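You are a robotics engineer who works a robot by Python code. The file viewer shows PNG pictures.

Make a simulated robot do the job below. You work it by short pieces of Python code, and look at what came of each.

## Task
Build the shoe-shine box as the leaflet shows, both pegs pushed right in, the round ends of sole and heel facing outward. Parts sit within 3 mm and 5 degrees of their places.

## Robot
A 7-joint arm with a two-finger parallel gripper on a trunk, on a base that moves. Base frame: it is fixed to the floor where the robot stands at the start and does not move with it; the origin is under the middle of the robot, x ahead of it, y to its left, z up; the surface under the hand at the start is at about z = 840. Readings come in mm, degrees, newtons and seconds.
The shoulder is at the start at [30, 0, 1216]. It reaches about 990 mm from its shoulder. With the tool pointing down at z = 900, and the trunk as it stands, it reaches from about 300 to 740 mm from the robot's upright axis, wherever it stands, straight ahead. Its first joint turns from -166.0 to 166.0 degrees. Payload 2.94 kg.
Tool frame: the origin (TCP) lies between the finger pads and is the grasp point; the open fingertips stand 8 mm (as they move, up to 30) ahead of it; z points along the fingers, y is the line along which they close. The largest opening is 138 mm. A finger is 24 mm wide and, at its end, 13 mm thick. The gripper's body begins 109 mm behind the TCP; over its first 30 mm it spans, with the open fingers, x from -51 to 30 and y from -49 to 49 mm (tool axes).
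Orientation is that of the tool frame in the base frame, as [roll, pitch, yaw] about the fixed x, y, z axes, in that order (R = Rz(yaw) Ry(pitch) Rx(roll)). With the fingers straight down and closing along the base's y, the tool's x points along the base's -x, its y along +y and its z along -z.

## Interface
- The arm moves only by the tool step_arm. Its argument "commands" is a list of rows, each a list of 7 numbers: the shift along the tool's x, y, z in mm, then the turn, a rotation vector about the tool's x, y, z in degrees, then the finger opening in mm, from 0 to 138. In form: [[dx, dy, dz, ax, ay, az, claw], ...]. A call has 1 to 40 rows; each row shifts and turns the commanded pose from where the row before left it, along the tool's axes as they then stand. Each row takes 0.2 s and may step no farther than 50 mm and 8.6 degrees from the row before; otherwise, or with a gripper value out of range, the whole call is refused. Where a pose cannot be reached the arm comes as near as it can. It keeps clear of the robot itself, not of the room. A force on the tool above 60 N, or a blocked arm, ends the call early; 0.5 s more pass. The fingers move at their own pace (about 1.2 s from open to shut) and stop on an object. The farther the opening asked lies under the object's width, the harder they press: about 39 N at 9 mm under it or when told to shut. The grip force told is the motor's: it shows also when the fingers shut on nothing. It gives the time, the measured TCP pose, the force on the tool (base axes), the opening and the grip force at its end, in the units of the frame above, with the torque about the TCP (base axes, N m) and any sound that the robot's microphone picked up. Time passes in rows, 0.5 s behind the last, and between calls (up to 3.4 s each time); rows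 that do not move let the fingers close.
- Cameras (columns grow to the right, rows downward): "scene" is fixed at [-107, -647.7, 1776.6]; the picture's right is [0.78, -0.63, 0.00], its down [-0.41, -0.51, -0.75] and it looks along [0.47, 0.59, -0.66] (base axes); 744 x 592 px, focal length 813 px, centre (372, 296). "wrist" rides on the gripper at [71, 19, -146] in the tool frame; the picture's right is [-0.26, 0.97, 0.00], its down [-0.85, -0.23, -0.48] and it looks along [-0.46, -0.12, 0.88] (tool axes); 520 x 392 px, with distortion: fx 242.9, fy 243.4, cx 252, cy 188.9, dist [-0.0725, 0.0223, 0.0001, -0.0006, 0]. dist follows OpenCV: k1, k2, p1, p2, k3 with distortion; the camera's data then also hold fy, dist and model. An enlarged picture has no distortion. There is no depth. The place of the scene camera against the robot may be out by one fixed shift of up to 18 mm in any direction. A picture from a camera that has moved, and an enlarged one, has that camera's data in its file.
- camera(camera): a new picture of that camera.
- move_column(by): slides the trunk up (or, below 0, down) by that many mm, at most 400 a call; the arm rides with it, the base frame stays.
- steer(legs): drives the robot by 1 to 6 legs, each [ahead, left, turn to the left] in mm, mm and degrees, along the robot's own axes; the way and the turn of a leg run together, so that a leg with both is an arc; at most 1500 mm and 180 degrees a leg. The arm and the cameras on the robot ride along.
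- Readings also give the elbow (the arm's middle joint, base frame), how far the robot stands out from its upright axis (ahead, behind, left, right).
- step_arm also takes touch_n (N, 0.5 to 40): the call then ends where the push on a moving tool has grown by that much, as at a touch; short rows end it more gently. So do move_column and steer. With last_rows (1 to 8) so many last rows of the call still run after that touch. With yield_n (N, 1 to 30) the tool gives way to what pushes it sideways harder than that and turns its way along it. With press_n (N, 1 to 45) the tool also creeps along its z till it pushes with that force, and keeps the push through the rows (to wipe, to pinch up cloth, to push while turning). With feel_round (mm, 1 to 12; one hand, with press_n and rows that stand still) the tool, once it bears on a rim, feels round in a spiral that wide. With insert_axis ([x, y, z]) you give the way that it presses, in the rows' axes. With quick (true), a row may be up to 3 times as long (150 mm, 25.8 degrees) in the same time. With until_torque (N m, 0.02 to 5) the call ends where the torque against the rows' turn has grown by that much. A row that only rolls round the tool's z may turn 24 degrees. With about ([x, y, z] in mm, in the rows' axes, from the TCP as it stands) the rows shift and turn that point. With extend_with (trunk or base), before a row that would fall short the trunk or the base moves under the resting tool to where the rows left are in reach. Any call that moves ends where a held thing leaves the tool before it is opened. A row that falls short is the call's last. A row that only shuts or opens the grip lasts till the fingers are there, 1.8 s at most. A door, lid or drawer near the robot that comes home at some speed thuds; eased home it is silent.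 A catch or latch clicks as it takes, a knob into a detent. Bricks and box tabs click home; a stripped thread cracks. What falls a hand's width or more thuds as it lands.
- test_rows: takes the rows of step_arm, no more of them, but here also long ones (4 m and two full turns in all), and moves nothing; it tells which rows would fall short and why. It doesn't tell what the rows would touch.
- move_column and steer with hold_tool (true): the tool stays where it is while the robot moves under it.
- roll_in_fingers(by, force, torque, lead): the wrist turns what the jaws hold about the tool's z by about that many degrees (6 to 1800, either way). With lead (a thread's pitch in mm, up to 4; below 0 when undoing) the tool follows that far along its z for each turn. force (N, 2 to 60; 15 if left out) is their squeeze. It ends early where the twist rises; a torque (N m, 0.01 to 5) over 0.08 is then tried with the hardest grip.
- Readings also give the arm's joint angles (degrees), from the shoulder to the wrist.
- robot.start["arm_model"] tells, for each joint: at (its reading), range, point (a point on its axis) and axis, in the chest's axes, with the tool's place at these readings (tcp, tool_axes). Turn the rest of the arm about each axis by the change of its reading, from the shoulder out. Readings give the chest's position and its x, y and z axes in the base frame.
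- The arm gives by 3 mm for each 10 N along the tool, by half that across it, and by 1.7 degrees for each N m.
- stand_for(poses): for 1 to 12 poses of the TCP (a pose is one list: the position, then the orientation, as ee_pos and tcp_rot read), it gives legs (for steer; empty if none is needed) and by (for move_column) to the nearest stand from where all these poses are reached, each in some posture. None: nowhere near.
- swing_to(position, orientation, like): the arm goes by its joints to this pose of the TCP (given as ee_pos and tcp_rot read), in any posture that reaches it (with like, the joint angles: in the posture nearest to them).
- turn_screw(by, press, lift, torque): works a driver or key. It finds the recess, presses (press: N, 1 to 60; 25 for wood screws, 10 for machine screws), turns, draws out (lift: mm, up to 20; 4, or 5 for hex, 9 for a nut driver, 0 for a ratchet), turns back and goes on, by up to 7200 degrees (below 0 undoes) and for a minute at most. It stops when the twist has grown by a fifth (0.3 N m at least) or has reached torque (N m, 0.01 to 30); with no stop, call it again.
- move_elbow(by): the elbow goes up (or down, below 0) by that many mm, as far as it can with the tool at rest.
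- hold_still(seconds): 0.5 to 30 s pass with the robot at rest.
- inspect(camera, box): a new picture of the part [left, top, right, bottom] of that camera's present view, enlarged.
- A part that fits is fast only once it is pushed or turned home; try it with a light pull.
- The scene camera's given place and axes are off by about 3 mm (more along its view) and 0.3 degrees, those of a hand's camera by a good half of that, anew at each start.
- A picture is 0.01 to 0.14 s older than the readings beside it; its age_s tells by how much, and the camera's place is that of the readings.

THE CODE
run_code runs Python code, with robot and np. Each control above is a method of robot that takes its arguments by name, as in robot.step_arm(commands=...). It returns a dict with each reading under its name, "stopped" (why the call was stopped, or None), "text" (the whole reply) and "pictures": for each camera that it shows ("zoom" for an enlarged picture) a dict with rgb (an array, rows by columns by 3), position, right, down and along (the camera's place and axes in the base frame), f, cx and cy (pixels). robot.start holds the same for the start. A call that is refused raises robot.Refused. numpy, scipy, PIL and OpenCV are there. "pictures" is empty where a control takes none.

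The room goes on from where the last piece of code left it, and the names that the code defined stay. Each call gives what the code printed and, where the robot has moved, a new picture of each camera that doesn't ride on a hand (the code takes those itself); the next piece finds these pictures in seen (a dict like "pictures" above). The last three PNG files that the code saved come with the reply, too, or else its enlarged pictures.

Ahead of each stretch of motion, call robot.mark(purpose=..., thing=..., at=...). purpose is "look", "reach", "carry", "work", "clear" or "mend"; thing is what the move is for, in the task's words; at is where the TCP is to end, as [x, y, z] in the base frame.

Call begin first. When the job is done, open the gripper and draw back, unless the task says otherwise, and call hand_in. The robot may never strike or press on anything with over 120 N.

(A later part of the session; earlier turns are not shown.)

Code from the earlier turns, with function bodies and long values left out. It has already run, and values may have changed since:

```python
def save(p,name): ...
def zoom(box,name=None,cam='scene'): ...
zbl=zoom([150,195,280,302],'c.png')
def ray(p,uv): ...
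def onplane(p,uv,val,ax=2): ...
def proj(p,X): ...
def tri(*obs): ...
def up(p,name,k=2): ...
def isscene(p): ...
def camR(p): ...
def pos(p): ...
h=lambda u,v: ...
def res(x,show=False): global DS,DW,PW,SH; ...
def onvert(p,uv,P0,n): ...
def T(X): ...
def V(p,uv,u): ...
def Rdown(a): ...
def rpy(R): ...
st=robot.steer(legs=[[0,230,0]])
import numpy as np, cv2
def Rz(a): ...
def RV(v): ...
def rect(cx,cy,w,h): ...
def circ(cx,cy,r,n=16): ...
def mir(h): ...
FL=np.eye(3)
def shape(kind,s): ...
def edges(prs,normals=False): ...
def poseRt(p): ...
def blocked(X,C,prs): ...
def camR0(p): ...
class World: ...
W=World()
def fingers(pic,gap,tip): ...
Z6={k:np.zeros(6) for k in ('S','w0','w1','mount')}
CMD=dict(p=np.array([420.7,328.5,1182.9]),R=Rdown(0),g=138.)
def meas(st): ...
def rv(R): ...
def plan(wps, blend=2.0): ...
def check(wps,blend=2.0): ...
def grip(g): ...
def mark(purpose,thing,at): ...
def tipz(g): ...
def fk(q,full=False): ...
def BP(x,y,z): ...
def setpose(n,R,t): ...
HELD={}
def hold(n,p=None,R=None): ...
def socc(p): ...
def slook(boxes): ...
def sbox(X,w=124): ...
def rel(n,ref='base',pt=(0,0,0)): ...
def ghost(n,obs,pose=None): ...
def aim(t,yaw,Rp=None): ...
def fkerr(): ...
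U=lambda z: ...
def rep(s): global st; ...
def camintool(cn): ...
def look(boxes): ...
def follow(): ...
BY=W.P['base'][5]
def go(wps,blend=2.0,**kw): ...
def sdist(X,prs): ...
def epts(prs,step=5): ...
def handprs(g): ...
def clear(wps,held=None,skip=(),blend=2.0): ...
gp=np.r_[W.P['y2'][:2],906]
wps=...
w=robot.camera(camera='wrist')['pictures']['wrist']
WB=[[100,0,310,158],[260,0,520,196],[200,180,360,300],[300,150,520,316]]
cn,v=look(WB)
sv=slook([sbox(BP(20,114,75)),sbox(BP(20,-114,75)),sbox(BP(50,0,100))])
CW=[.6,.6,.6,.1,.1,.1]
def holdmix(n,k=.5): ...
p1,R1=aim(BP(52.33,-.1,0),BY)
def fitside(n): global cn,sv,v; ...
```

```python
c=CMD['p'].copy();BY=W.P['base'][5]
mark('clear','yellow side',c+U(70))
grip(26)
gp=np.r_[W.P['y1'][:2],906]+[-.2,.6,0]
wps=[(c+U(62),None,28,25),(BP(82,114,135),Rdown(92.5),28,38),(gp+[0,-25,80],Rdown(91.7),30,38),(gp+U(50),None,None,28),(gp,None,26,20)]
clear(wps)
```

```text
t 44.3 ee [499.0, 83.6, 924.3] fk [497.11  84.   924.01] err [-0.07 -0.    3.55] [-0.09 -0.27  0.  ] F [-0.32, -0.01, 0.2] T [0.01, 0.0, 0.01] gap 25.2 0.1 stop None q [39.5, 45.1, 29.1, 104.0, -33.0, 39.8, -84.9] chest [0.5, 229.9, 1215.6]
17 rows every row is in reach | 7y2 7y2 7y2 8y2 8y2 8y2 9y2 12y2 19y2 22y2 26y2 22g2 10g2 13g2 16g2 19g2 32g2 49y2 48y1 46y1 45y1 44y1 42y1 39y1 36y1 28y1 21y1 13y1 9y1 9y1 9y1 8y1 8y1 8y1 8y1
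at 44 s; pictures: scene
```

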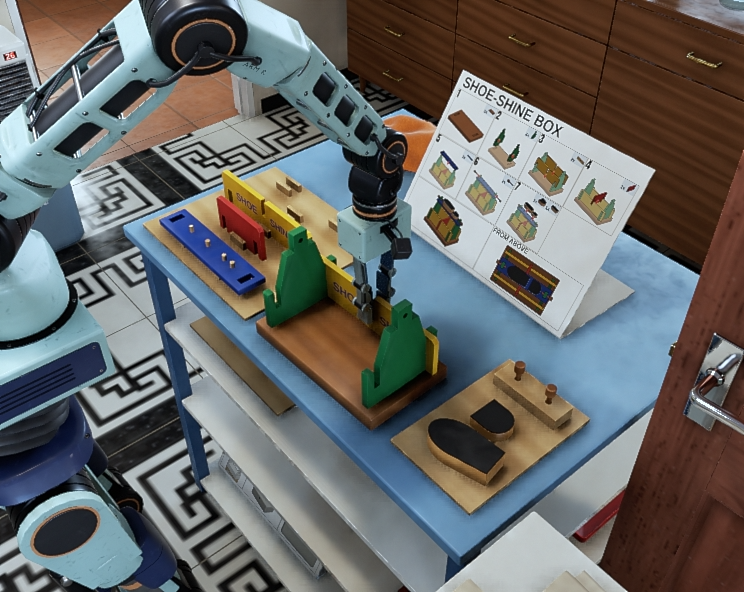

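```python
wps=[(c+U(68),None,28,25),(BP(92,110,148),Rdown(92.5),28,38),(gp+[0,-25,80],Rdown(91.7),30,38),(gp+U(50),None,None,28),(gp,None,26,20)]
clear(wps)
mark('reach','second yellow side',gp)
go(wps)
grip(0)
assert 6<st['finger_gap']<12
hold('y1',*fk(st['joint angles']));print(HELD)
p1,R1=aim(BP(-51.65,-.1,0.8),BY)
wps=[(gp+U(28),None,None,15),(gp+[-5,0,92],None,None,32),(BP(-58,300,160),Rdown(92.5),None,38),(p1+[-18,110,106],R1,None,38),(p1+[-2,0,100],None,None,30),(p1+U(77),None,None,12)]
clear(wps,'y1')
```

```text
18 rows every row is in reach | 7y2 7y2 7y2 8y2 8y2 8y2 9y2 13y2 21y2 26y2 32y2 36y2 27g2 21g2 26g2 28g2 29g2 35g2 48g2 56y1 54y1 51y1 49y1 46y1 44y1 39y1 35y1 27y1 19y1 11y1 9y1 9y1 9y1 8y1 8y1 8y1 8y1
t 48.2 ee [517.5, 430.2, 906.4] fk [516.98 430.35 905.71] err [-1.66  0.1  -0.29] [-0.04  0.08  0.07] F [-0.3, -0.6, 0.2] T [0.03, 0.06, 0.01] gap 25.2 0.1 stop None q [-1.6, 51.2, 28.9, 95.4, -33.9, 42.5, -44.7] chest [0.6, 230.0, 1215.9]
t 49.0 ee [517.6, 430.1, 906.6] fk [517.53 429.74 905.46] err [-1.11 -0.5  -0.54] [-0.05  0.01  0.01] F [0.56, 0.01, -0.21] T [0.05, -0.02, 0.03] gap 10.1 38.6 stop None q [-1.6, 51.2, 28.8, 95.4, -33.9, 42.4, -44.7] chest [0.5, 229.9, 1215.9]
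{'n': 'y1', 'R': array([[ 0., -1.,  0.],
       [-1., -0.,  0.],
       [-0., -0., -1.]]), 't': array([ 0.09, -1.32, 55.27])}
21 rows every row is in reach | 21red 21red 21red 21red 21red 21red 25red 30red 34red 38red 37red 31red 31red 34red 39red 49red 53g2 46g2 39g2 28g2 23g2 21g2 21g2 21g2 21g2 22g2 22g2 20g2 19g2 19g2 19g2 20g2 19g2 17g2 16g1 14g1 13g1 11g1 9g1 7g1 6g1 5g1 4g1
at 49 s; pictures: scene
```

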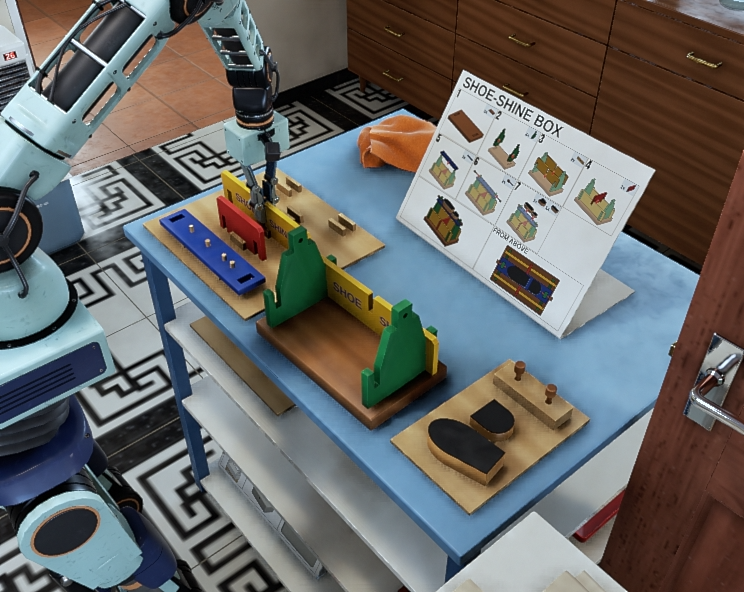

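```python
HELD['t'][1]=0
p1,R1=aim(BP(-51.65,-.1,0.8),BY)
wps=[(gp+U(28),None,None,15),(gp+[-5,0,92],None,None,32),(BP(-62,304,160),Rdown(92.5),None,38),(p1+[-20,110,106],R1,None,38),(p1+[-2,0,100],None,None,30),(p1+U(76),None,None,12)]
mark('carry','second yellow side',p1)
go(wps);follow();fitside('y1')
```

```text
t 53.8 ee [393.0, 80.5, 1001.0] fk [ 392.81   80.03 1000.47] err [0.1  0.53 1.  ] [ 0.06 -0.1  -0.24] F [0.1, -0.2, -0.4] T [0.01, 0.02, -0.02] gap 10.1 39.0 stop None q [49.7, 24.2, 31.3, 123.4, -20.5, 37.3, -97.5] chest [0.6, 229.9, 1215.6]
n 1760 median px 0.2 inl 0.93
  w10 [-0.12  0.21 -0.13  0.02  0.03  0.01] +- [0.26 0.33 0.37 0.08 0.06 0.06]
  y1 [392.93  80.59 943.96   0.13  -0.95   3.34] +- [0.16 0.25 0.28 0.05 0.05 0.03]
  g2 [437.49 197.03 867.47  -0.01  -0.1  -86.5 ] +- [0.14 0.19 0.   0.08 0.13 0.16]
  g1 [451.52 -31.95 867.62  -0.01  -0.07 -86.34] +- [0.11 0.1  0.   0.06 0.05 0.07]
  base [444.26  82.61 867.39   0.     0.     3.52] +- [0.19 0.09 0.   0.   0.   0.08]
[ -52.31 -113.55  111.31]
[-51.58 115.65 111.81]
[  52.12 -114.6    50.21] [ -51.68 -114.86   50.24]
[ 52.17 114.68  50.07] [-51.63 114.72  50.08]
at 54 s; pictures: scene, a.png, b.png
```

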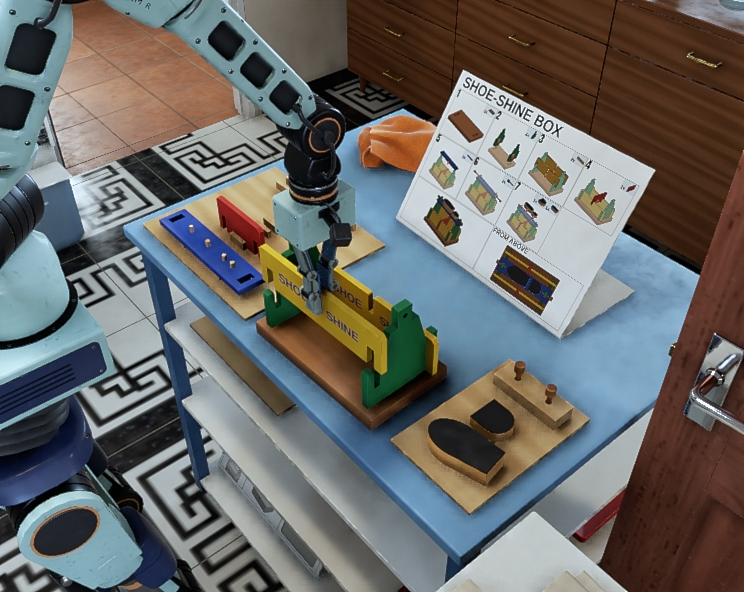

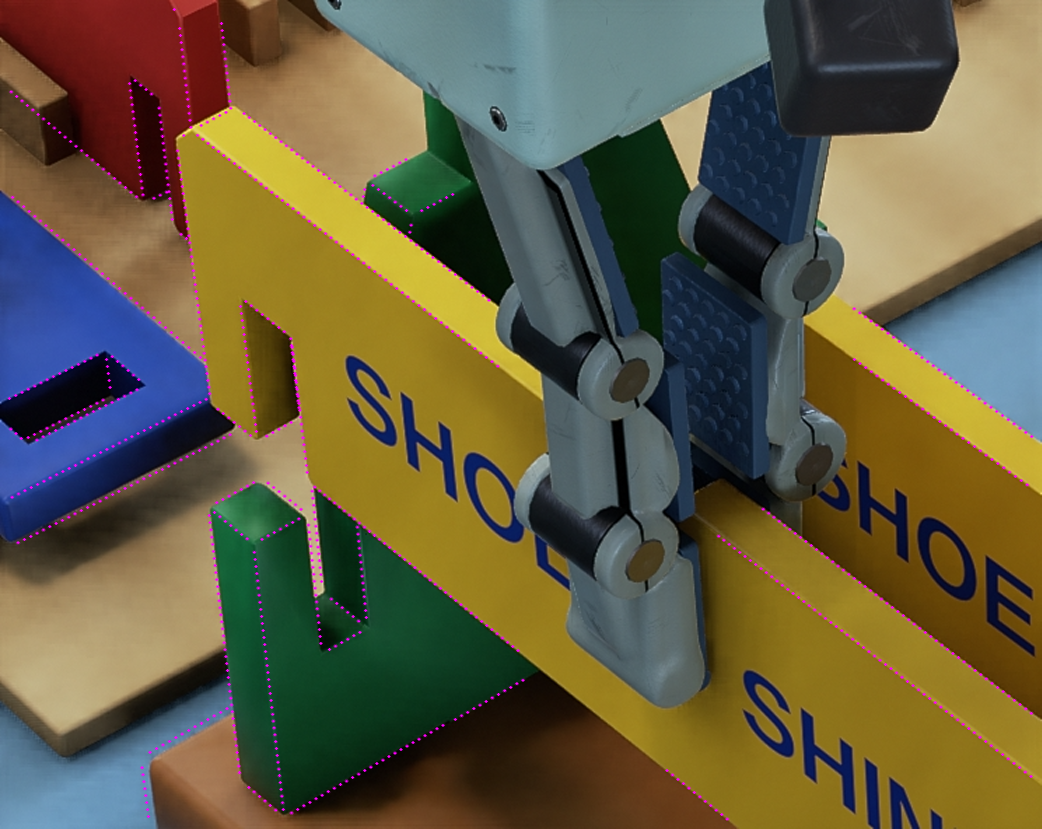

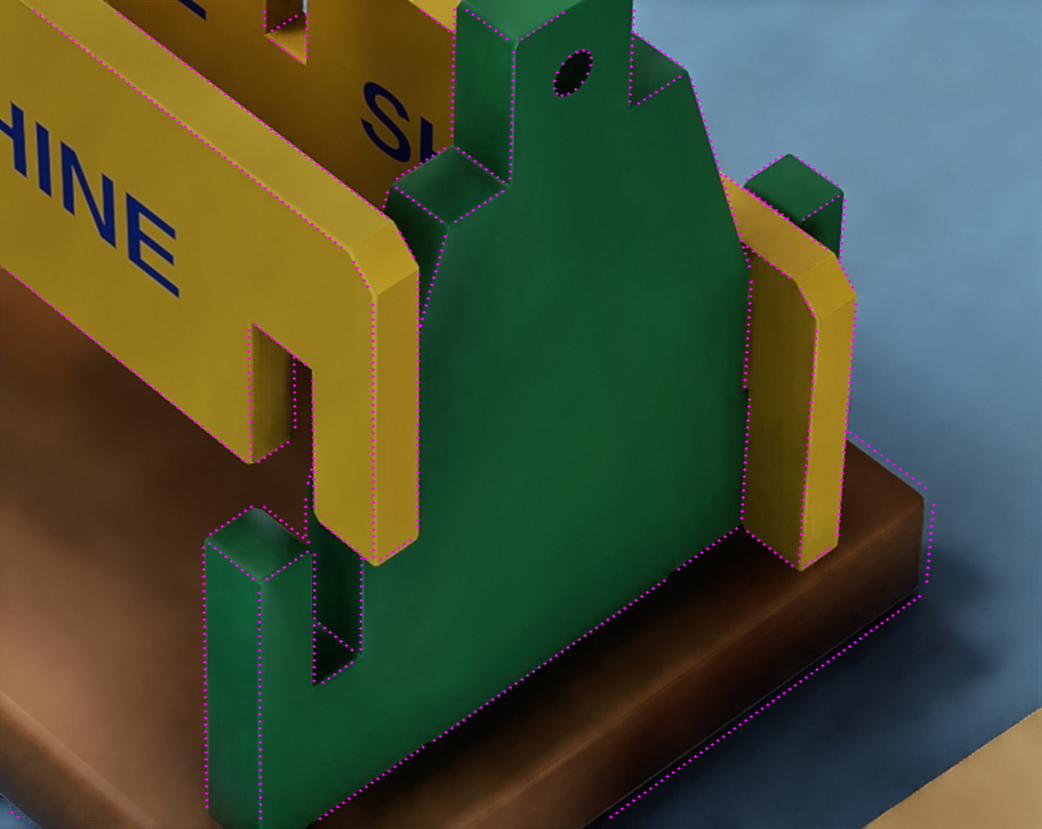

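```python
holdmix('y1',.3)
p1,R1=aim(BP(-51.65,-.1,0.7),BY)
mark('carry','second yellow side',p1)
go([(p1+U(62),R1,None,5),(p1+U(38),None,None,5),(p1+U(31),None,None,3),(p1-U(1.5),None,None,5)],blend=.5,touch_n=8)
follow();fitside('y1')
```

```text
t 57.6 ee [393.2, 78.5, 925.6] fk [393.75  78.38 924.4 ] err [ 0.3  -0.22  2.  ] [ 0.05 -0.17  0.08] F [-1.4, 0.2, 4.5] T [0.38, 0.1, 0.01] gap 10.1 39.6 stop None q [42.4, 34.6, 23.2, 123.2, -29.3, 28.2, -90.3] chest [0.2, 230.0, 1215.7]
n 1363 median px 0.19 inl 0.93
  w11 [-0.44  0.26  0.02  0.03  0.01 -0.04] +- [0.27 0.35 0.43 0.09 0.07 0.07]
  y1 [392.77  78.81 868.38   0.04  -0.06   3.73] +- [0.19 0.3  0.36 0.08 0.07 0.04]
  g2 [437.43 197.07 867.47  -0.03  -0.13 -86.52] +- [0.15 0.24 0.   0.09 0.2  0.17]
  g1 [451.57 -31.83 867.62  -0.03  -0.06 -86.39] +- [0.11 0.12 0.   0.06 0.06 0.07]
  base [444.19  82.59 867.39   0.     0.     3.51] +- [0.2  0.1  0.   0.   0.   0.08]
[ -51.16 -115.25   35.92]
[-52.03 113.95  36.06]
[  52.28 -114.52   50.2 ] [ -51.52 -114.7    50.25]
[ 52.18 114.77  50.05] [-51.62 114.82  50.1 ]
at 58 s; pictures: scene, a.png, b.png
```

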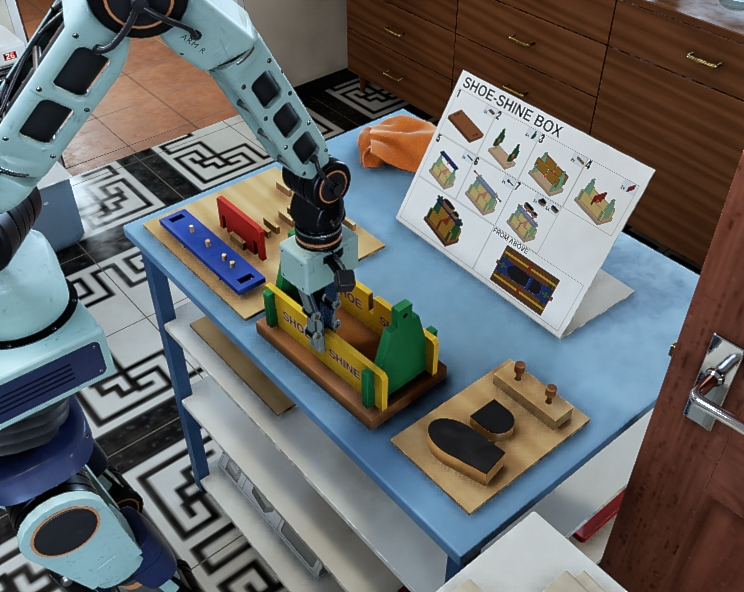

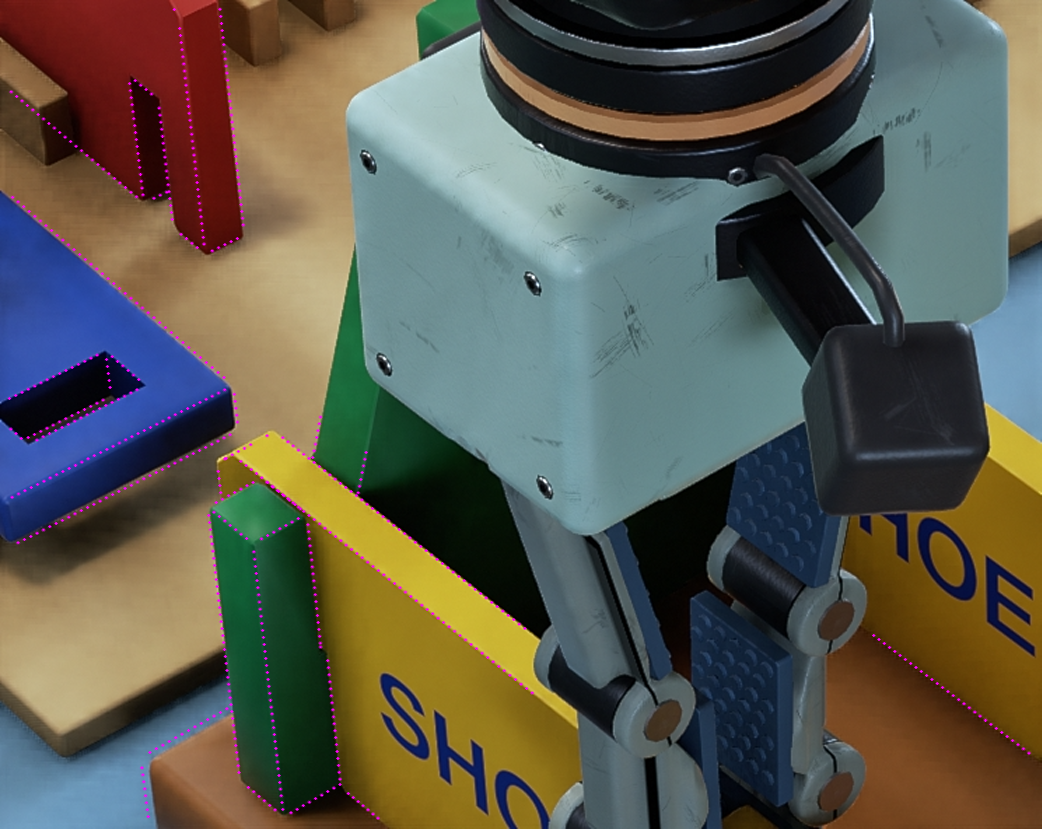

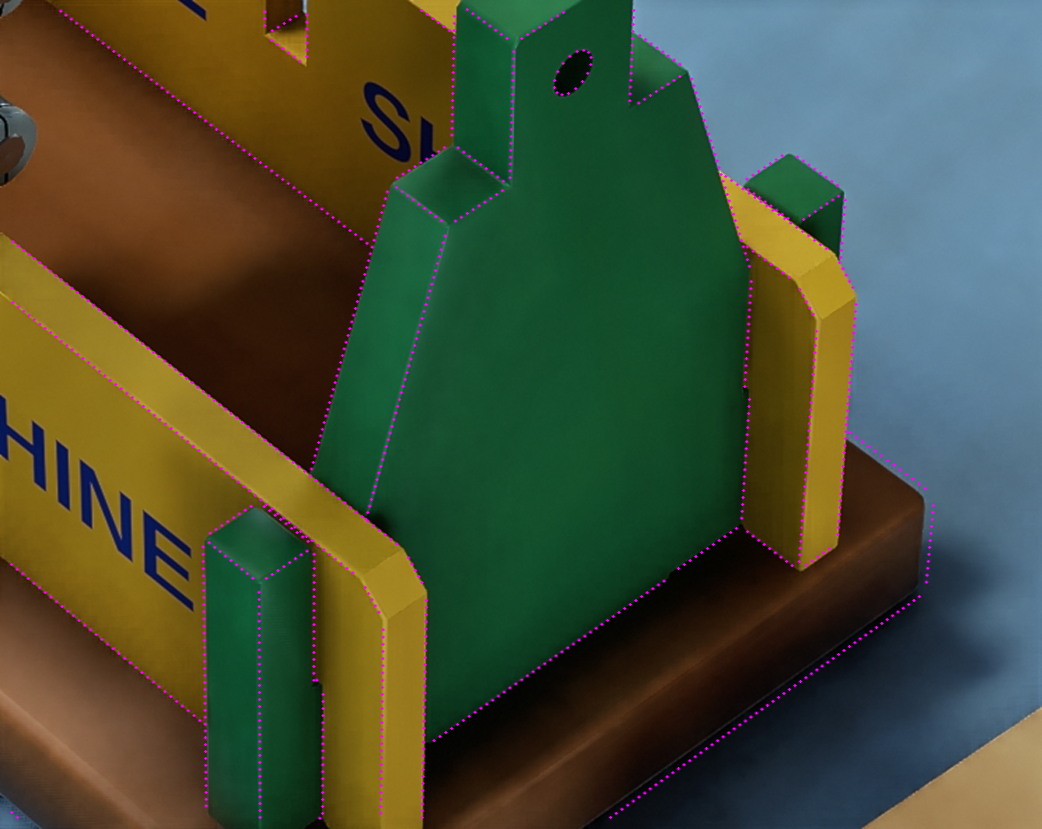

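```python
def handprs(g):
    tz=tipz(g)
    return [([rect(0,sg*(g/2+6.5),24,13)],tz-30,tz,FL) for sg in (1,-1)]+[([rect(0,sg*(g/2+13),32,26)],-109,tz-24,FL) for sg in (1,-1)]+[([rect(-10.5,0,81,98)],-190,-109,FL),([rect(-10.5,0,81,136)],-200,-120,FL),([rect(80,21,42,42)],-182,-135,FL),([circ(0,0,50,8)],-320,-190,FL)]
c=CMD['p'].copy()
mark('clear','second yellow side',c+U(70))
grip(26)
gp=np.r_[W.P['red'][:2],913]+[.3,0,0]
wps=[(c+U(68),None,28,25),(BP(-92,118,150),Rdown(92.5),28,38),(gp+[-15,-40,90],Rdown(91.7),30,38),(gp+U(48),None,None,28),(gp,None,26,20)]
clear(wps)
```

```text
t 58.6 ee [393.2, 78.6, 925.6] fk [392.41  78.23 924.32] err [-1.04 -0.37  1.92] [ 0.02 -0.13 -0.05] F [0.04, 0.02, -0.03] T [0.02, 0.0, -0.01] gap 25.6 0.1 stop None q [42.4, 34.5, 23.1, 123.4, -29.3, 28.1, -90.2] chest [0.5, 229.9, 1215.6]
19 rows every row is in reach | 7y1 7y1 7y1 8y1 8y1 8y1 10y1 15y1 23y1 28y1 33y1 37y1 24g2 18g2 23g2 22g2 21g2 22g2 32g2 47g2 62g2 78g2 75red 65red 58red 56red 53red 47red 41red 32red 23red 15red 10red 9red 8red 8red 8red 8red 8red
at 59 s; pictures: scene
```

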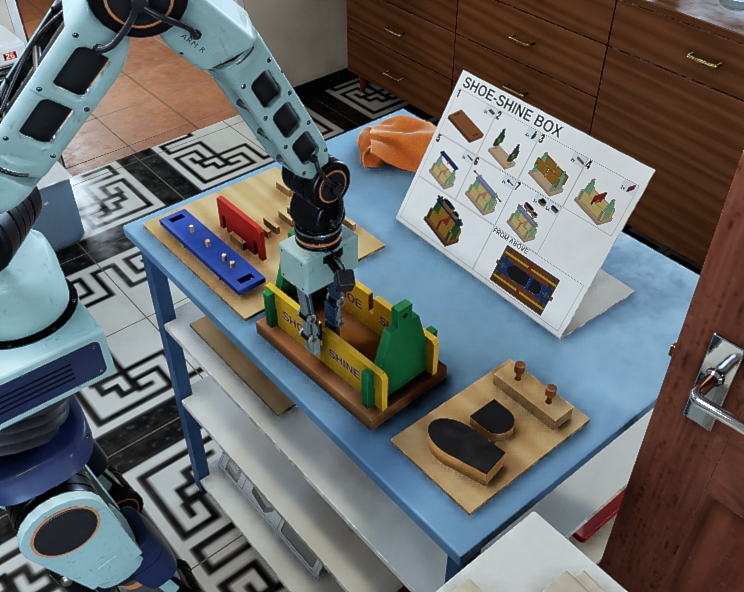

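```python
mark('reach','red divider',gp)
go(wps)
grip(0)
assert 6<st['finger_gap']<12
hold('red',*fk(st['joint angles']));print(HELD);HELD['t'][1]=0
sv=slook([sbox(BP(0,114,75)),sbox(BP(0,-114,75)),sbox(BP(0,0,40))])
small=[.3,.3,.1,.1,.3,.2]
W.fit(sv,['base','g1','g2','y1','y2'],{'y1':small,'y2':small,'g1':small,'g2':small},rngs=(1,.7))
print(rel('y1',pt=(0,0,50)),rel('y2',pt=(0,0,50)))
p1,R1=aim(BP(.3,-.2,0.8),BY-90)
wps=[(gp+U(28),None,None,15),(gp+[0,-15,70],Rdown(85),None,32),(p1+[-8,165,182],Rdown(35),None,38),(p1+[-4,62,182],Rdown(12),None,36),(p1+U(118),R1,None,30),(p1+U(76),None,None,18)]
clear(wps,'red')
```

```text
t 62.9 ee [463.9, 427.6, 913.3] fk [462.91 427.81 912.87] err [-1.38 -0.28 -0.13] [ 0.06  0.21 -0.07] F [-0.1, -0.2, -0.2] T [-0.02, 0.04, -0.02] gap 25.6 0.1 stop None q [-3.8, 44.4, 26.3, 106.9, -31.4, 36.2, -42.1] chest [0.4, 229.9, 1215.6]
t 63.6 ee [464.0, 427.6, 913.1] fk [462.91 427.81 912.87] err [-1.38 -0.28 -0.13] [ 0.06  0.21 -0.07] F [0.13, 0.03, -0.2] T [0.0, -0.03, 0.02] gap 10.0 38.5 stop None q [-3.8, 44.4, 26.3, 106.9, -31.4, 36.2, -42.1] chest [0.5, 229.9, 1215.6]
{'n': 'red', 'R': array([[ 0., -1., -0.],
       [-1., -0.,  0.],
       [-0.,  0., -1.]]), 't': array([-0.18, -1.32, 62.6 ])}
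n 1948 median px 0.16 inl 0.93
  y1 [392.68  78.87 868.38   0.02  -0.03   3.75] +- [0.09 0.14 0.1  0.06 0.07 0.04]
  y2 [496.43  86.09 868.25   0.02   0.02   3.6 ] +- [0.09 0.14 0.09 0.07 0.07 0.05]
  g1 [451.58 -31.83 867.62  -0.04  -0.06 -86.39] +- [0.13 0.14 0.1  0.06 0.06 0.07]
  g2 [437.34 197.14 867.46  -0.01  -0.08 -86.41] +- [0.13 0.2  0.1  0.07 0.1  0.11]
[-51.67  -0.57  50.99] [52.37  0.27 50.85]
20 rows every row is in reach | 24blue 25blue 26blue 29blue 33blue 34blue 35blue 38blue 45blue 53blue 62blue 71blue 81blue 86g2 75g2 64g2 53g2 45g2 39g2 35g2 33g2 29g2 27g2 26g2 27g2 26g2 31g2 38g2 49g2 58g2 64g2 69g2 62y1 52y1 43y1 34y1 25y1 18y1 12y1 10y1 7y1
at 64 s; pictures: scene, 153_zoom.png, 154_zoom.png, 155_zoom.png
```

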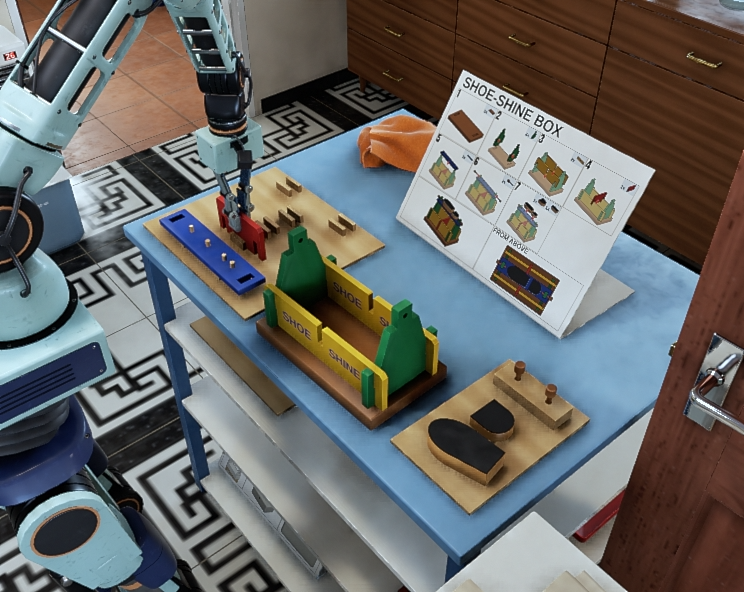

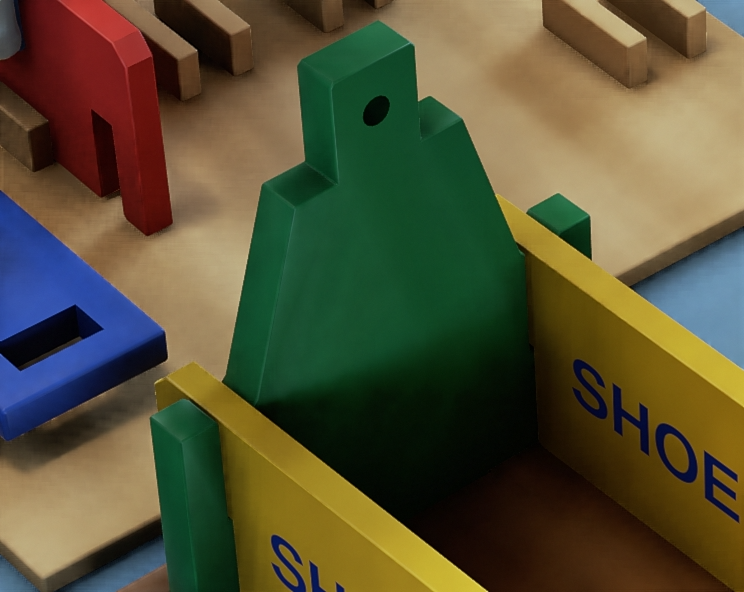

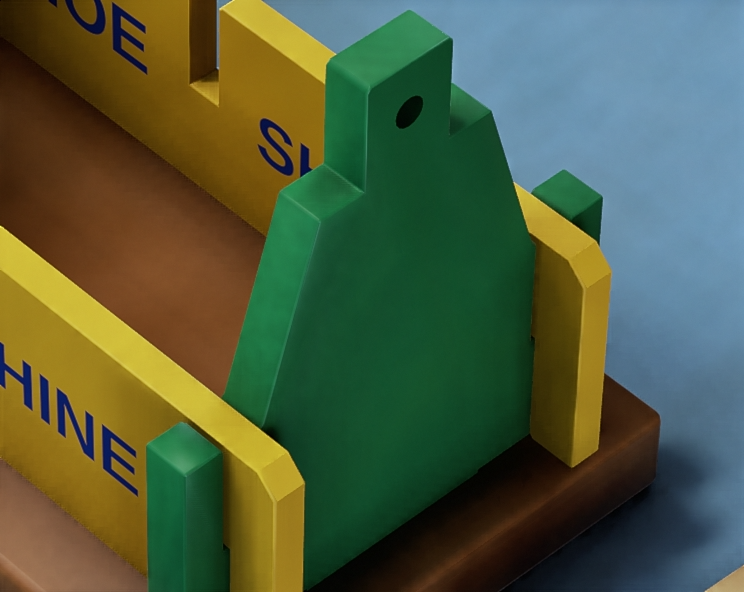

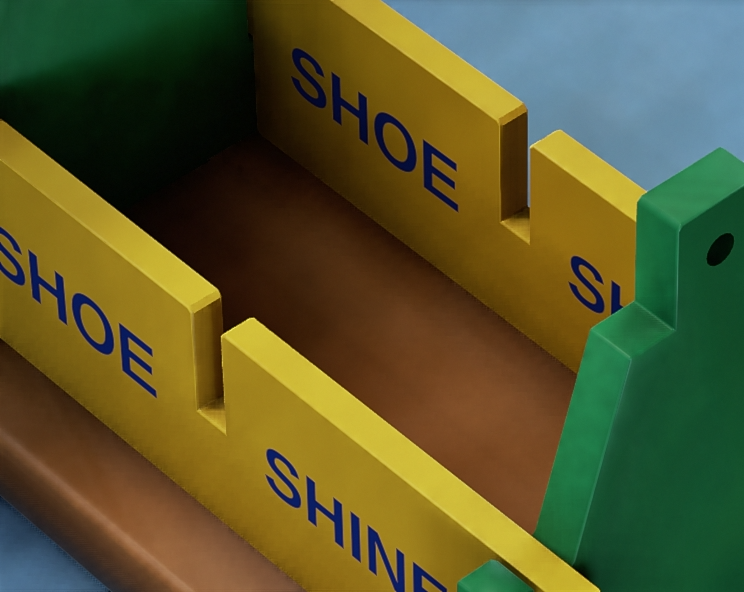

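```python
mark('carry','red divider',p1)
go(wps);follow()
def fitred():
    global cn,v,sv
    cn,v=look([[130,0,330,150],[280,0,520,181],[20,60,240,226],[170,180,370,330]])
    sv=slook([sbox(poseRt(W.P['red'])[1]+U(25)),sbox(BP(0,-114,55))])
    W.fit(v+sv,['base','g1','g2','y1','y2','red'],{cn:CW,'red':[3,3,3,1,1,1],'y1':[.1,.3,0,0,.2,0],'y2':[.1,.3,0,0,.2,0]},rngs=(2.5,2,1.5,1,.7),mean=Z6)
    for y in (-52,52): print(rel('red',pt=(0,y,35)))
    print(rel('y1',pt=(0,0,50)),rel('y2',pt=(0,0,50)))
    W.draw(*sv[0],fn='a.png',k=1.2);W.draw(*v[0],fn='b.png',k=1.5)
fitred()
```

```text
t 68.0 ee [444.8, 81.1, 1007.9] fk [ 445.03   80.33 1005.8 ] err [ 0.76 -1.84 -0.99] [-0.17  0.17  0.31] F [-0.5, -0.2, -0.2] T [0.02, -0.02, -0.01] gap 10.0 38.5 stop None q [29.1, 26.6, 11.1, 113.5, -7.6, 40.7, -17.2] chest [-1.0, 231.4, 1215.8]
n 2578 median px 0.26 inl 0.95
  w12 [ 0.75 -0.04  0.75 -0.01 -0.04  0.03] +- [0.17 0.25 0.12 0.06 0.04 0.02]
  red [445.83  79.97 944.18  -0.15  -0.93 -86.14] +- [0.1  0.13 0.14 0.11 0.1  0.06]
  y1 [392.67  78.89 868.38   0.02   0.01   3.75] +- [0.05 0.1  0.   0.   0.06 0.  ]
  y2 [496.45  86.06 868.25   0.02  -0.03   3.6 ] +- [0.06 0.1  0.   0.   0.09 0.  ]
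[-50.44  -2.46 111.92]
[ 53.56  -1.82 111.65]
[-51.65  -0.56  50.99] [52.35  0.24 50.85]
at 68 s; pictures: scene, a.png, b.png
```

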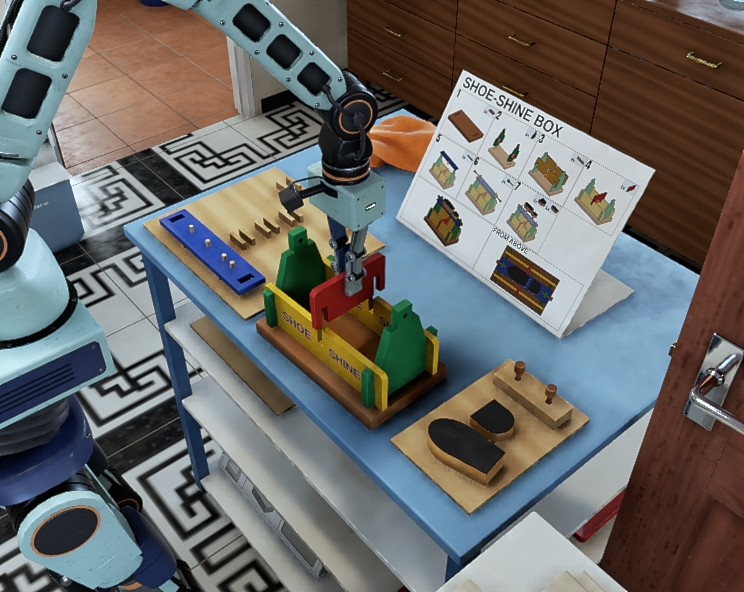

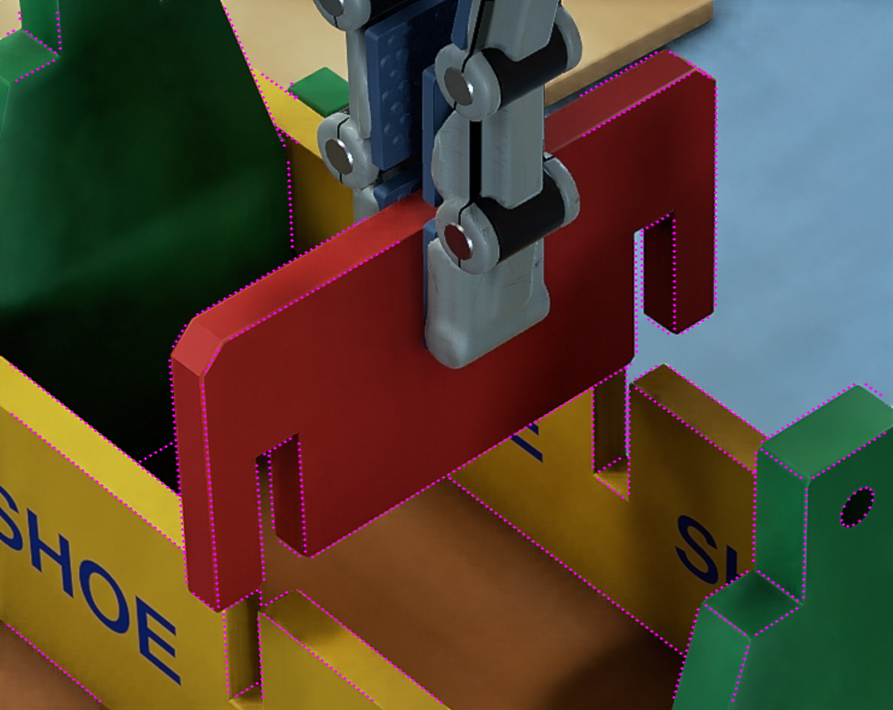

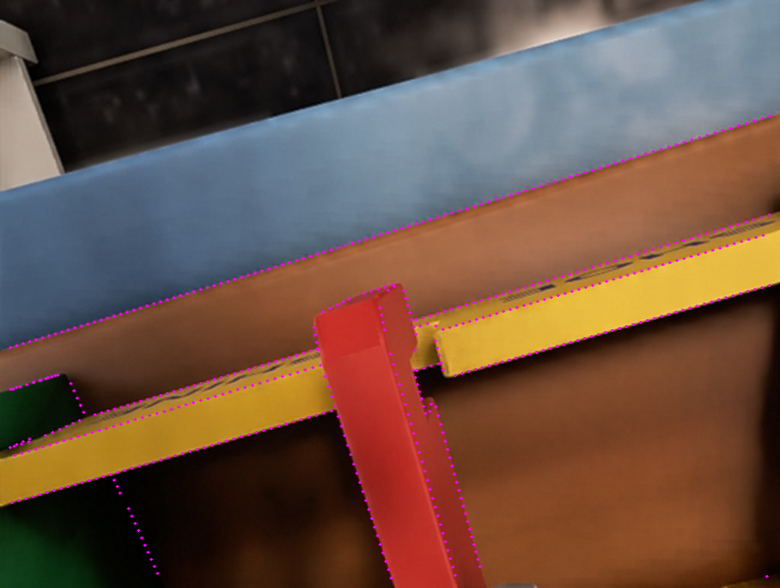

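```python
holdmix('red',.4)
p1,R1=aim(BP(.35,-.16,0.8),BY-90+.4)
mark('carry','red divider',p1)
go([(p1+U(71),R1,None,3.5),(p1+U(41),None,None,5)],blend=.5,touch_n=8)
follow();fitred()
e=rel('red',pt=(0,0,35))[:2]-[.35,-.16]
assert not st['stopped'] and np.abs(e).max()<2
holdmix('red',.1)
p1,R1=aim(BP(.35,-.16,0.8),BY-90+.4)
go([(p1+U(37),R1,None,3),(p1+U(31),None,None,3),(p1-U(1.5),None,None,5)],blend=.5,touch_n=8)
follow();fitred()
```

```text
t 70.2 ee [443.0, 83.6, 971.8] fk [443.48  82.69 970.5 ] err [ 0.28 -0.2  -0.92] [-0.17 -0.02  0.13] F [0.1, -0.3, -0.5] T [0.01, 0.01, 0.03] gap 10.0 39.1 stop None q [29.0, 30.6, 10.6, 114.6, -7.7, 35.7, -17.4] chest [-1.2, 231.6, 1215.8]
n 2540 median px 0.31 inl 0.93
  w13 [ 0.44 -0.09  0.56  0.06  0.04  0.06] +- [0.15 0.25 0.1  0.06 0.04 0.02]
  red [444.03  83.53 907.99  -0.15   0.1  -86.09] +- [0.11 0.13 0.15 0.13 0.1  0.07]
  y1 [392.57  79.1  868.38   0.02  -0.04   3.75] +- [0.05 0.1  0.   0.   0.05 0.  ]
  y2 [496.45  86.15 868.25   0.02  -0.11   3.6 ] +- [0.07 0.1  0.   0.   0.09 0.  ]
[-52.01   0.52  75.73]
[51.98  1.25 75.46]
[-51.77  -0.34  50.99] [52.28  0.33 50.85]
aim was [443.58  81.9  930.02]
t 73.0 ee [444.7, 81.5, 932.2] fk [444.28  81.58 930.4 ] err [ 0.7  -0.32  0.  ] [-0.09  0.16  0.16] F [0.2, -0.6, -0.1] T [-0.01, 0.01, 0.01] gap 10.0 39.0 stop stopped in row 10: the force on the tool changed by as much as was asked; the commanded pose now lies on the row's line, as far along as the tool got q [27.9, 35.8, 9.2, 114.5, -8.9, 30.6, -16.6] chest [-1.2, 231.5, 1215.8]
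    {'stopped in row 10': "the force on the tool changed by as much as was asked; the commanded pose now lies on the row's line, as far along as the tool got"}
n 2530 median px 0.37 inl 0.92
  w14 [ 0.18 -0.19  0.4  -0.01  0.03  0.06] +- [0.12 0.25 0.12 0.06 0.04 0.02]
  red [444.56  82.24 868.28  -0.08   0.14 -86.05] +- [0.14 0.2  0.19 0.17 0.15 0.11]
  y1 [392.77  78.89 868.38   0.02   0.     3.75] +- [0.05 0.09 0.   0.   0.05 0.  ]
  y2 [496.46  85.81 868.25   0.02  -0.1    3.6 ] +- [0.08 0.11 0.   0.   0.1  0.  ]
[-51.6   -0.86  35.96]
[52.39 -0.07 35.82]
[-51.55  -0.56  50.99] [52.28 -0.01 50.85]
at 73 s; pictures: scene, a.png, b.png
```

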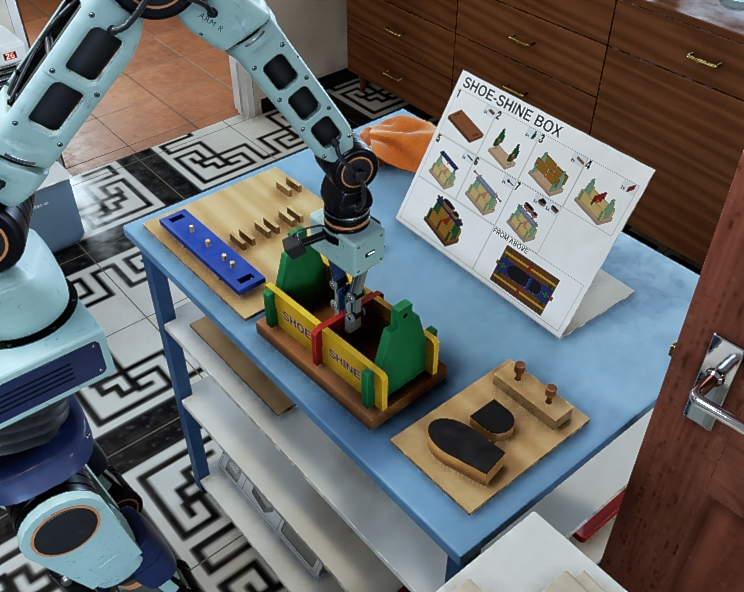

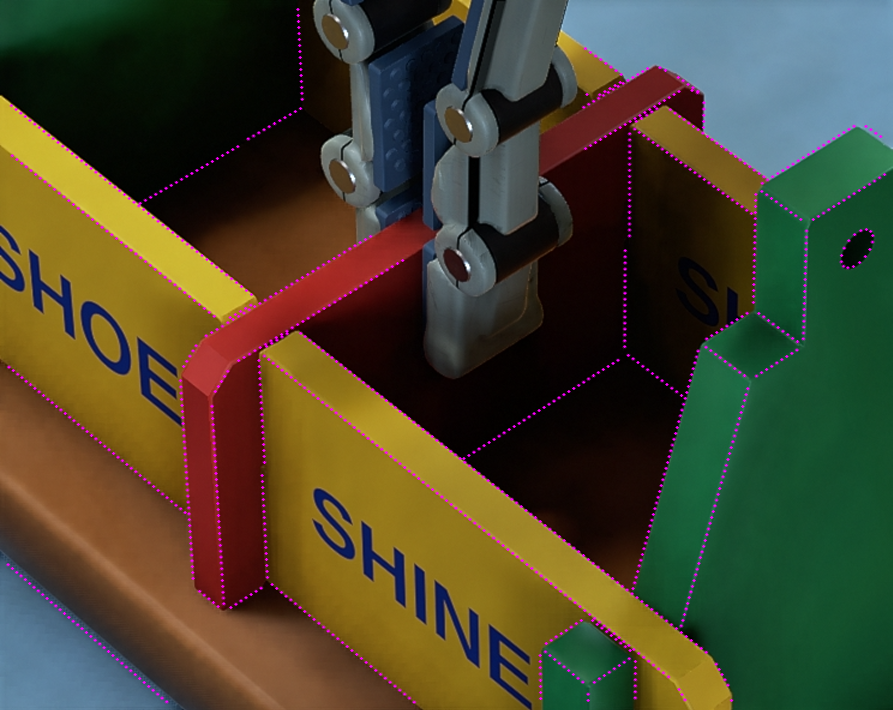

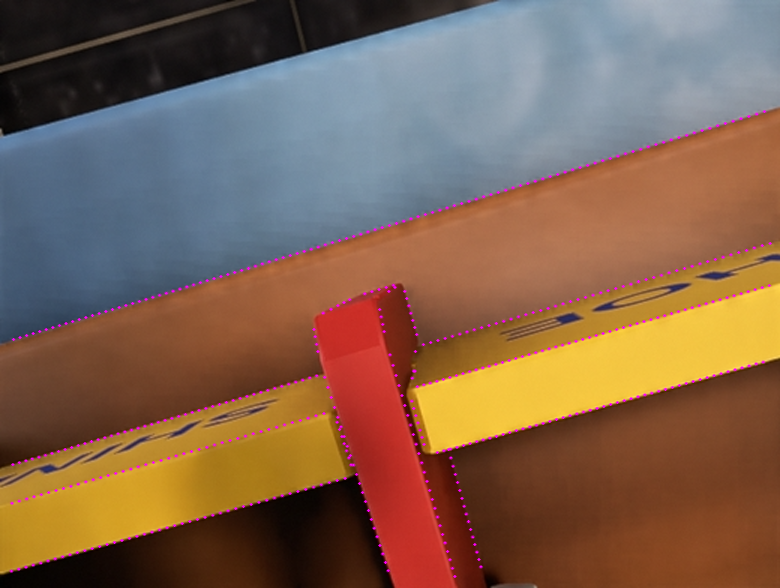

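```python
print(W.hit('S',zbl,(529,307),849.5),W.hit('S',zbl,(548,298),849.5))
c=CMD['p'].copy()
mark('clear','red divider',c+U(130))
grip(26)
gp=np.r_[W.P['blue'][:2],882.5]+[.6,0,0]
wps=[(c+U(55),None,34,25),(c+[0,45,150],Rdown(22),50,36),(c+[-20,175,150],Rdown(55),70,38),(gp+[0,-8,85],Rdown(91.6),72,38),(gp+U(45),None,68,28),(gp,None,67,16)]
clear(wps)
```

```text
[451.74 407.27 849.5 ] [459.2  407.45 849.5 ]
t 73.7 ee [444.7, 81.5, 932.1] fk [444.28  81.58 930.4 ] err [ 0.7  -0.32  0.  ] [-0.09  0.16  0.16] F [0.17, 0.23, 0.01] T [0.01, -0.01, 0.0] gap 26.1 0.1 stop None q [27.9, 35.8, 9.2, 114.5, -8.9, 30.6, -16.6] chest [-1.2, 231.5, 1215.8]
21 rows every row is in reach | 8red 8red 8red 9red 9red 9red 17red 30red 44red 41g2 35g2 35g2 30g2 25g2 28g2 28g2 30g2 31g2 29g2 28g2 28g2 30g2 42g2 56g2 69g2 84g2 102g2 103blue 94blue 85blue 77blue 65blue 55blue 45blue 34blue 24blue 15blue 8blue 5blue 5blue 5blue 5blue 5blue
at 74 s; pictures: scene
```

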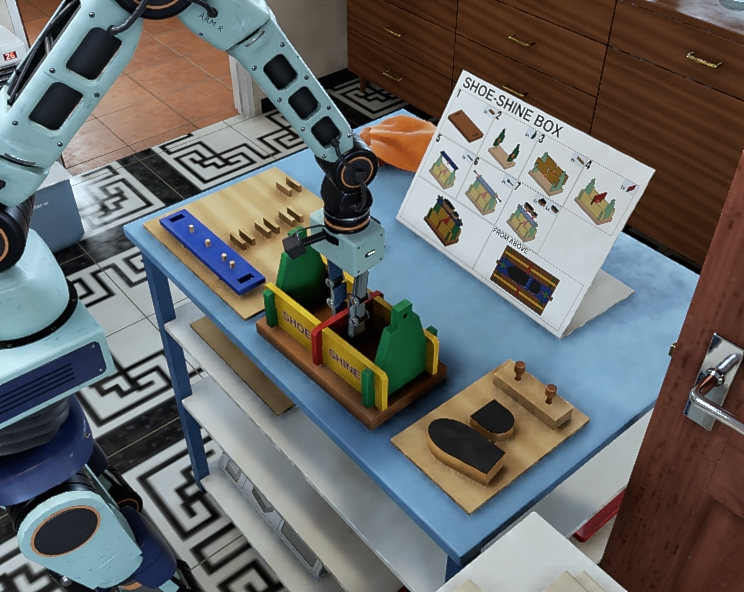

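```python
mark('reach','blue top bar',gp)
go(wps)
assert not st['stopped'] and abs(st['contact_force'][2])<4
grip(44)
assert 50<st['finger_gap']<58
cn,v=look([[130,0,350,166],[180,130,380,280]])
sv=slook([[150,200,274,299]])
W.fit(v+sv,['blue'],{cn:CW,'blue':[2,2,1,.5,1,.5]},rngs=(2,1.5,1,.7),mean=Z6)
hold('blue',*fk(st['joint angles']));print(HELD)
W.draw(*sv[0],fn='a.png',k=1.2)
sv=slook([sbox(BP(0,114,95)),sbox(BP(0,-114,95)),sbox(BP(0,-114,25))])
W.fit(sv,['base','g1','g2','y1','y2'],{'g1':small,'g2':small},rngs=(1,.7))
print(rel('g1',pt=(0,0,156)),rel('g2',pt=(0,0,156)))
p1,R1=aim(BP(.3,0,124.4+12.1),BY)
wps=[(gp+U(20),None,None,15),(gp+[10,-35,130],None,None,34),(p1+[-30,255,62],None,None,36),(p1+[0,12,60],R1,None,38),(p1+U(37),None,None,12)]
clear(wps,'blue')
```

```text
t 78.2 ee [396.0, 425.9, 883.1] fk [395.27 426.03 881.48] err [-1.48 -0.21 -1.02] [-0.22  0.06  0.  ] F [0.3, -0.5, 0.3] T [-0.01, 0.0, -0.02] gap 68.3 0.0 stop None q [-10.4, 42.3, 20.9, 118.9, -35.1, 25.0, -32.9] chest [-1.2, 231.5, 1215.8]
t 79.0 ee [396.0, 426.0, 883.3] fk [395.81 426.34 881.89] err [-0.95  0.1  -0.61] [-0.17  0.07 -0.04] F [0.28, 0.1, 0.26] T [0.02, -0.01, -0.02] gap 55.7 38.9 stop None q [-10.3, 42.3, 21.0, 118.8, -35.0, 25.1, -33.0] chest [-1.2, 231.5, 1215.8]
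n 654 median px 0.15 inl 0.95
  w15 [ 0.31 -0.    0.43 -0.   -0.03  0.02] +- [0.31 0.42 0.38 0.08 0.09 0.05]
  blue [395.84 426.79 873.07  -0.    -0.1    1.66] +- [0.19 0.41 0.34 0.05 0.21 0.04]
{'n': 'blue', 'R': array([[-0., -1.,  0.],
       [-1.,  0.,  0.],
       [-0., -0., -1.]]), 't': array([-0.48, -0.05,  8.82])}
n 1710 median px 0.34 inl 0.91
  g1 [451.57 -31.86 867.61  -0.05  -0.07 -86.34] +- [0.11 0.11 0.09 0.06 0.06 0.06]
  g2 [437.3  197.18 867.46  -0.01  -0.06 -86.36] +- [0.14 0.21 0.1  0.07 0.1  0.11]
[   0.47 -114.49  156.22] [  0.17 114.96 156.06]
18 rows every row is in reach | 72base 72base 72base 72base 72base 72base 70y1 65y1 61y1 58y1 60y1 56g2 49g2 39g2 28g2 18g2 20g2 25g2 29g2 29g2 30g2 30g2 29g2 23g2 23g2 24g2 30g2 31g2 31g2 26g1 24g1 20g1 15g1 12g1 8g1 6g1 5g1
at 79 s; pictures: scene, a.png
```

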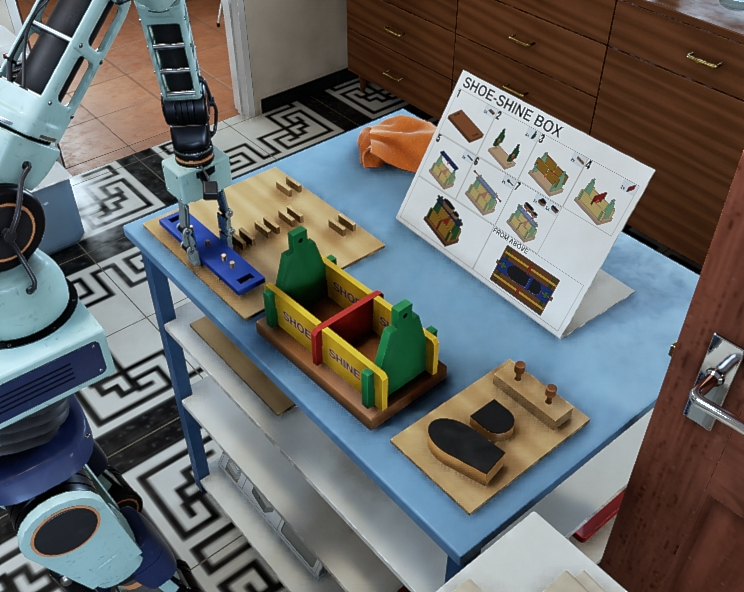

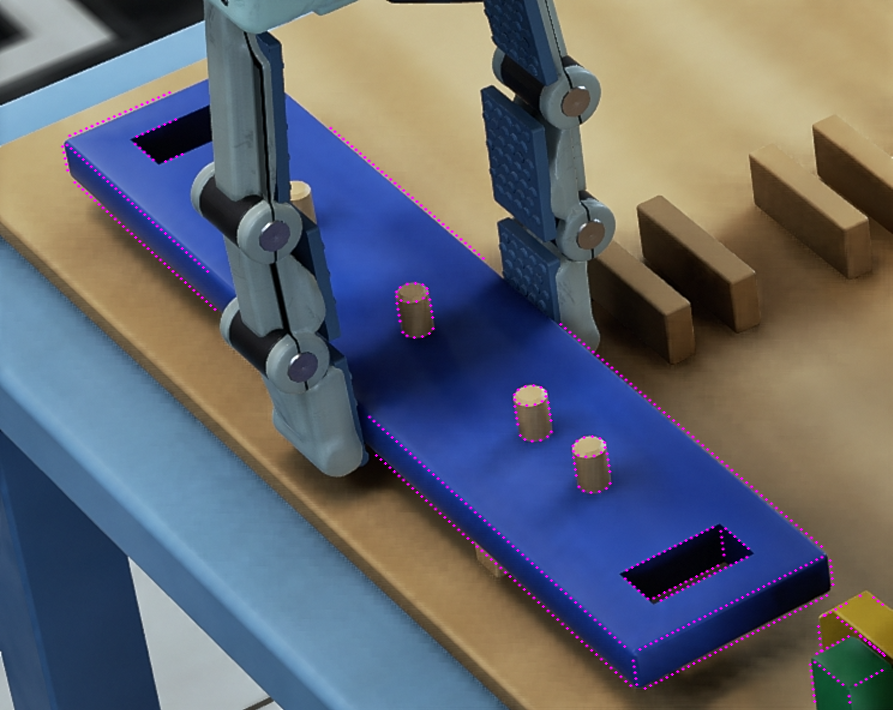

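```python
wps=[(gp+U(20),None,None,15),(gp+[8,-20,135],None,None,34),(p1+[-32,275,63],None,None,36),(p1+[0,12,60],R1,None,38),(p1+U(36.5),None,None,12)]
clear(wps,'blue')
mark('carry','blue top bar',p1)
go(wps);follow()
def fitblue():
    global cn,v,sv
    cn,v=look([[130,0,350,166],[180,130,380,280],[225,235,325,310],[300,0,520,166],[30,40,210,176]])
    sv=slook([sbox(BP(0,100,130)),sbox(BP(0,-90,130))])
    W.fit(v+sv,['base','g1','g2','y1','y2','red','blue'],{cn:CW,'blue':[3,3,3,1,1,1],'g1':[.1,.1,0,.05,.2,.1],'g2':[.1,.1,0,.05,.2,.1]},rngs=(2.5,2,1.5,1,.7),mean=Z6)
    print(rel('blue',pt=(0,-114.7,-12)),rel('blue',pt=(0,114.7,-12)))
    print(rel('g1',pt=(0,0,156)),rel('g2',pt=(0,0,156)))
    W.draw(*sv[0],fn='a.png',k=1.2);W.draw(*sv[1],fn='b.png',k=1.2);W.draw(*v[2],fn='c.png',k=1.5)
fitblue()
```

```text
19 rows every row is in reach | 72base 72base 72base 72base 72base 73base 74y1 71y1 68y1 67y1 70y1 71g2 66g2 58g2 49g2 38g2 32g2 27g2 30g2 30g2 30g2 30g2 30g2 30g2 25g2 24g2 24g2 25g2 31g2 31g2 30g1 26g1 23g1 19g1 14g1 11g1 7g1 6g1 5g1
t 83.1 ee [444.2, 81.7, 1049.8] fk [ 442.96   81.76 1049.16] err [-1.53 -0.4  -0.06] [ 0.14 -0.05 -0.28] F [-0.1, -0.1, -2.5] T [-0.01, 0.02, 0.0] gap 55.7 38.6 stop None q [43.8, 23.7, 28.9, 112.3, -15.3, 47.8, -99.7] chest [-1.1, 231.5, 1216.0]
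n 1845 median px 0.27 inl 0.93
  w16 [ 0.96  0.08  0.81  0.01 -0.06  0.07] +- [0.24 0.27 0.16 0.06 0.05 0.03]
  blue [ 443.6    82.34 1040.83    0.11   -0.02    3.29] +- [0.11 0.15 0.15 0.03 0.14 0.03]
  g1 [451.54 -31.85 867.61  -0.04  -0.06 -86.36] +- [0.07 0.09 0.   0.04 0.06 0.08]
  g2 [437.3  197.18 867.46  -0.01  -0.06 -86.36] +- [0.09 0.1  0.   0.04 0.09 0.09]
[  -1.04 -114.9   161.21] [ -0.16 114.5  161.67]
[   0.43 -114.51  156.22] [  0.16 114.94 156.06]
at 83 s; pictures: scene, a.png, b.png, c.png
```

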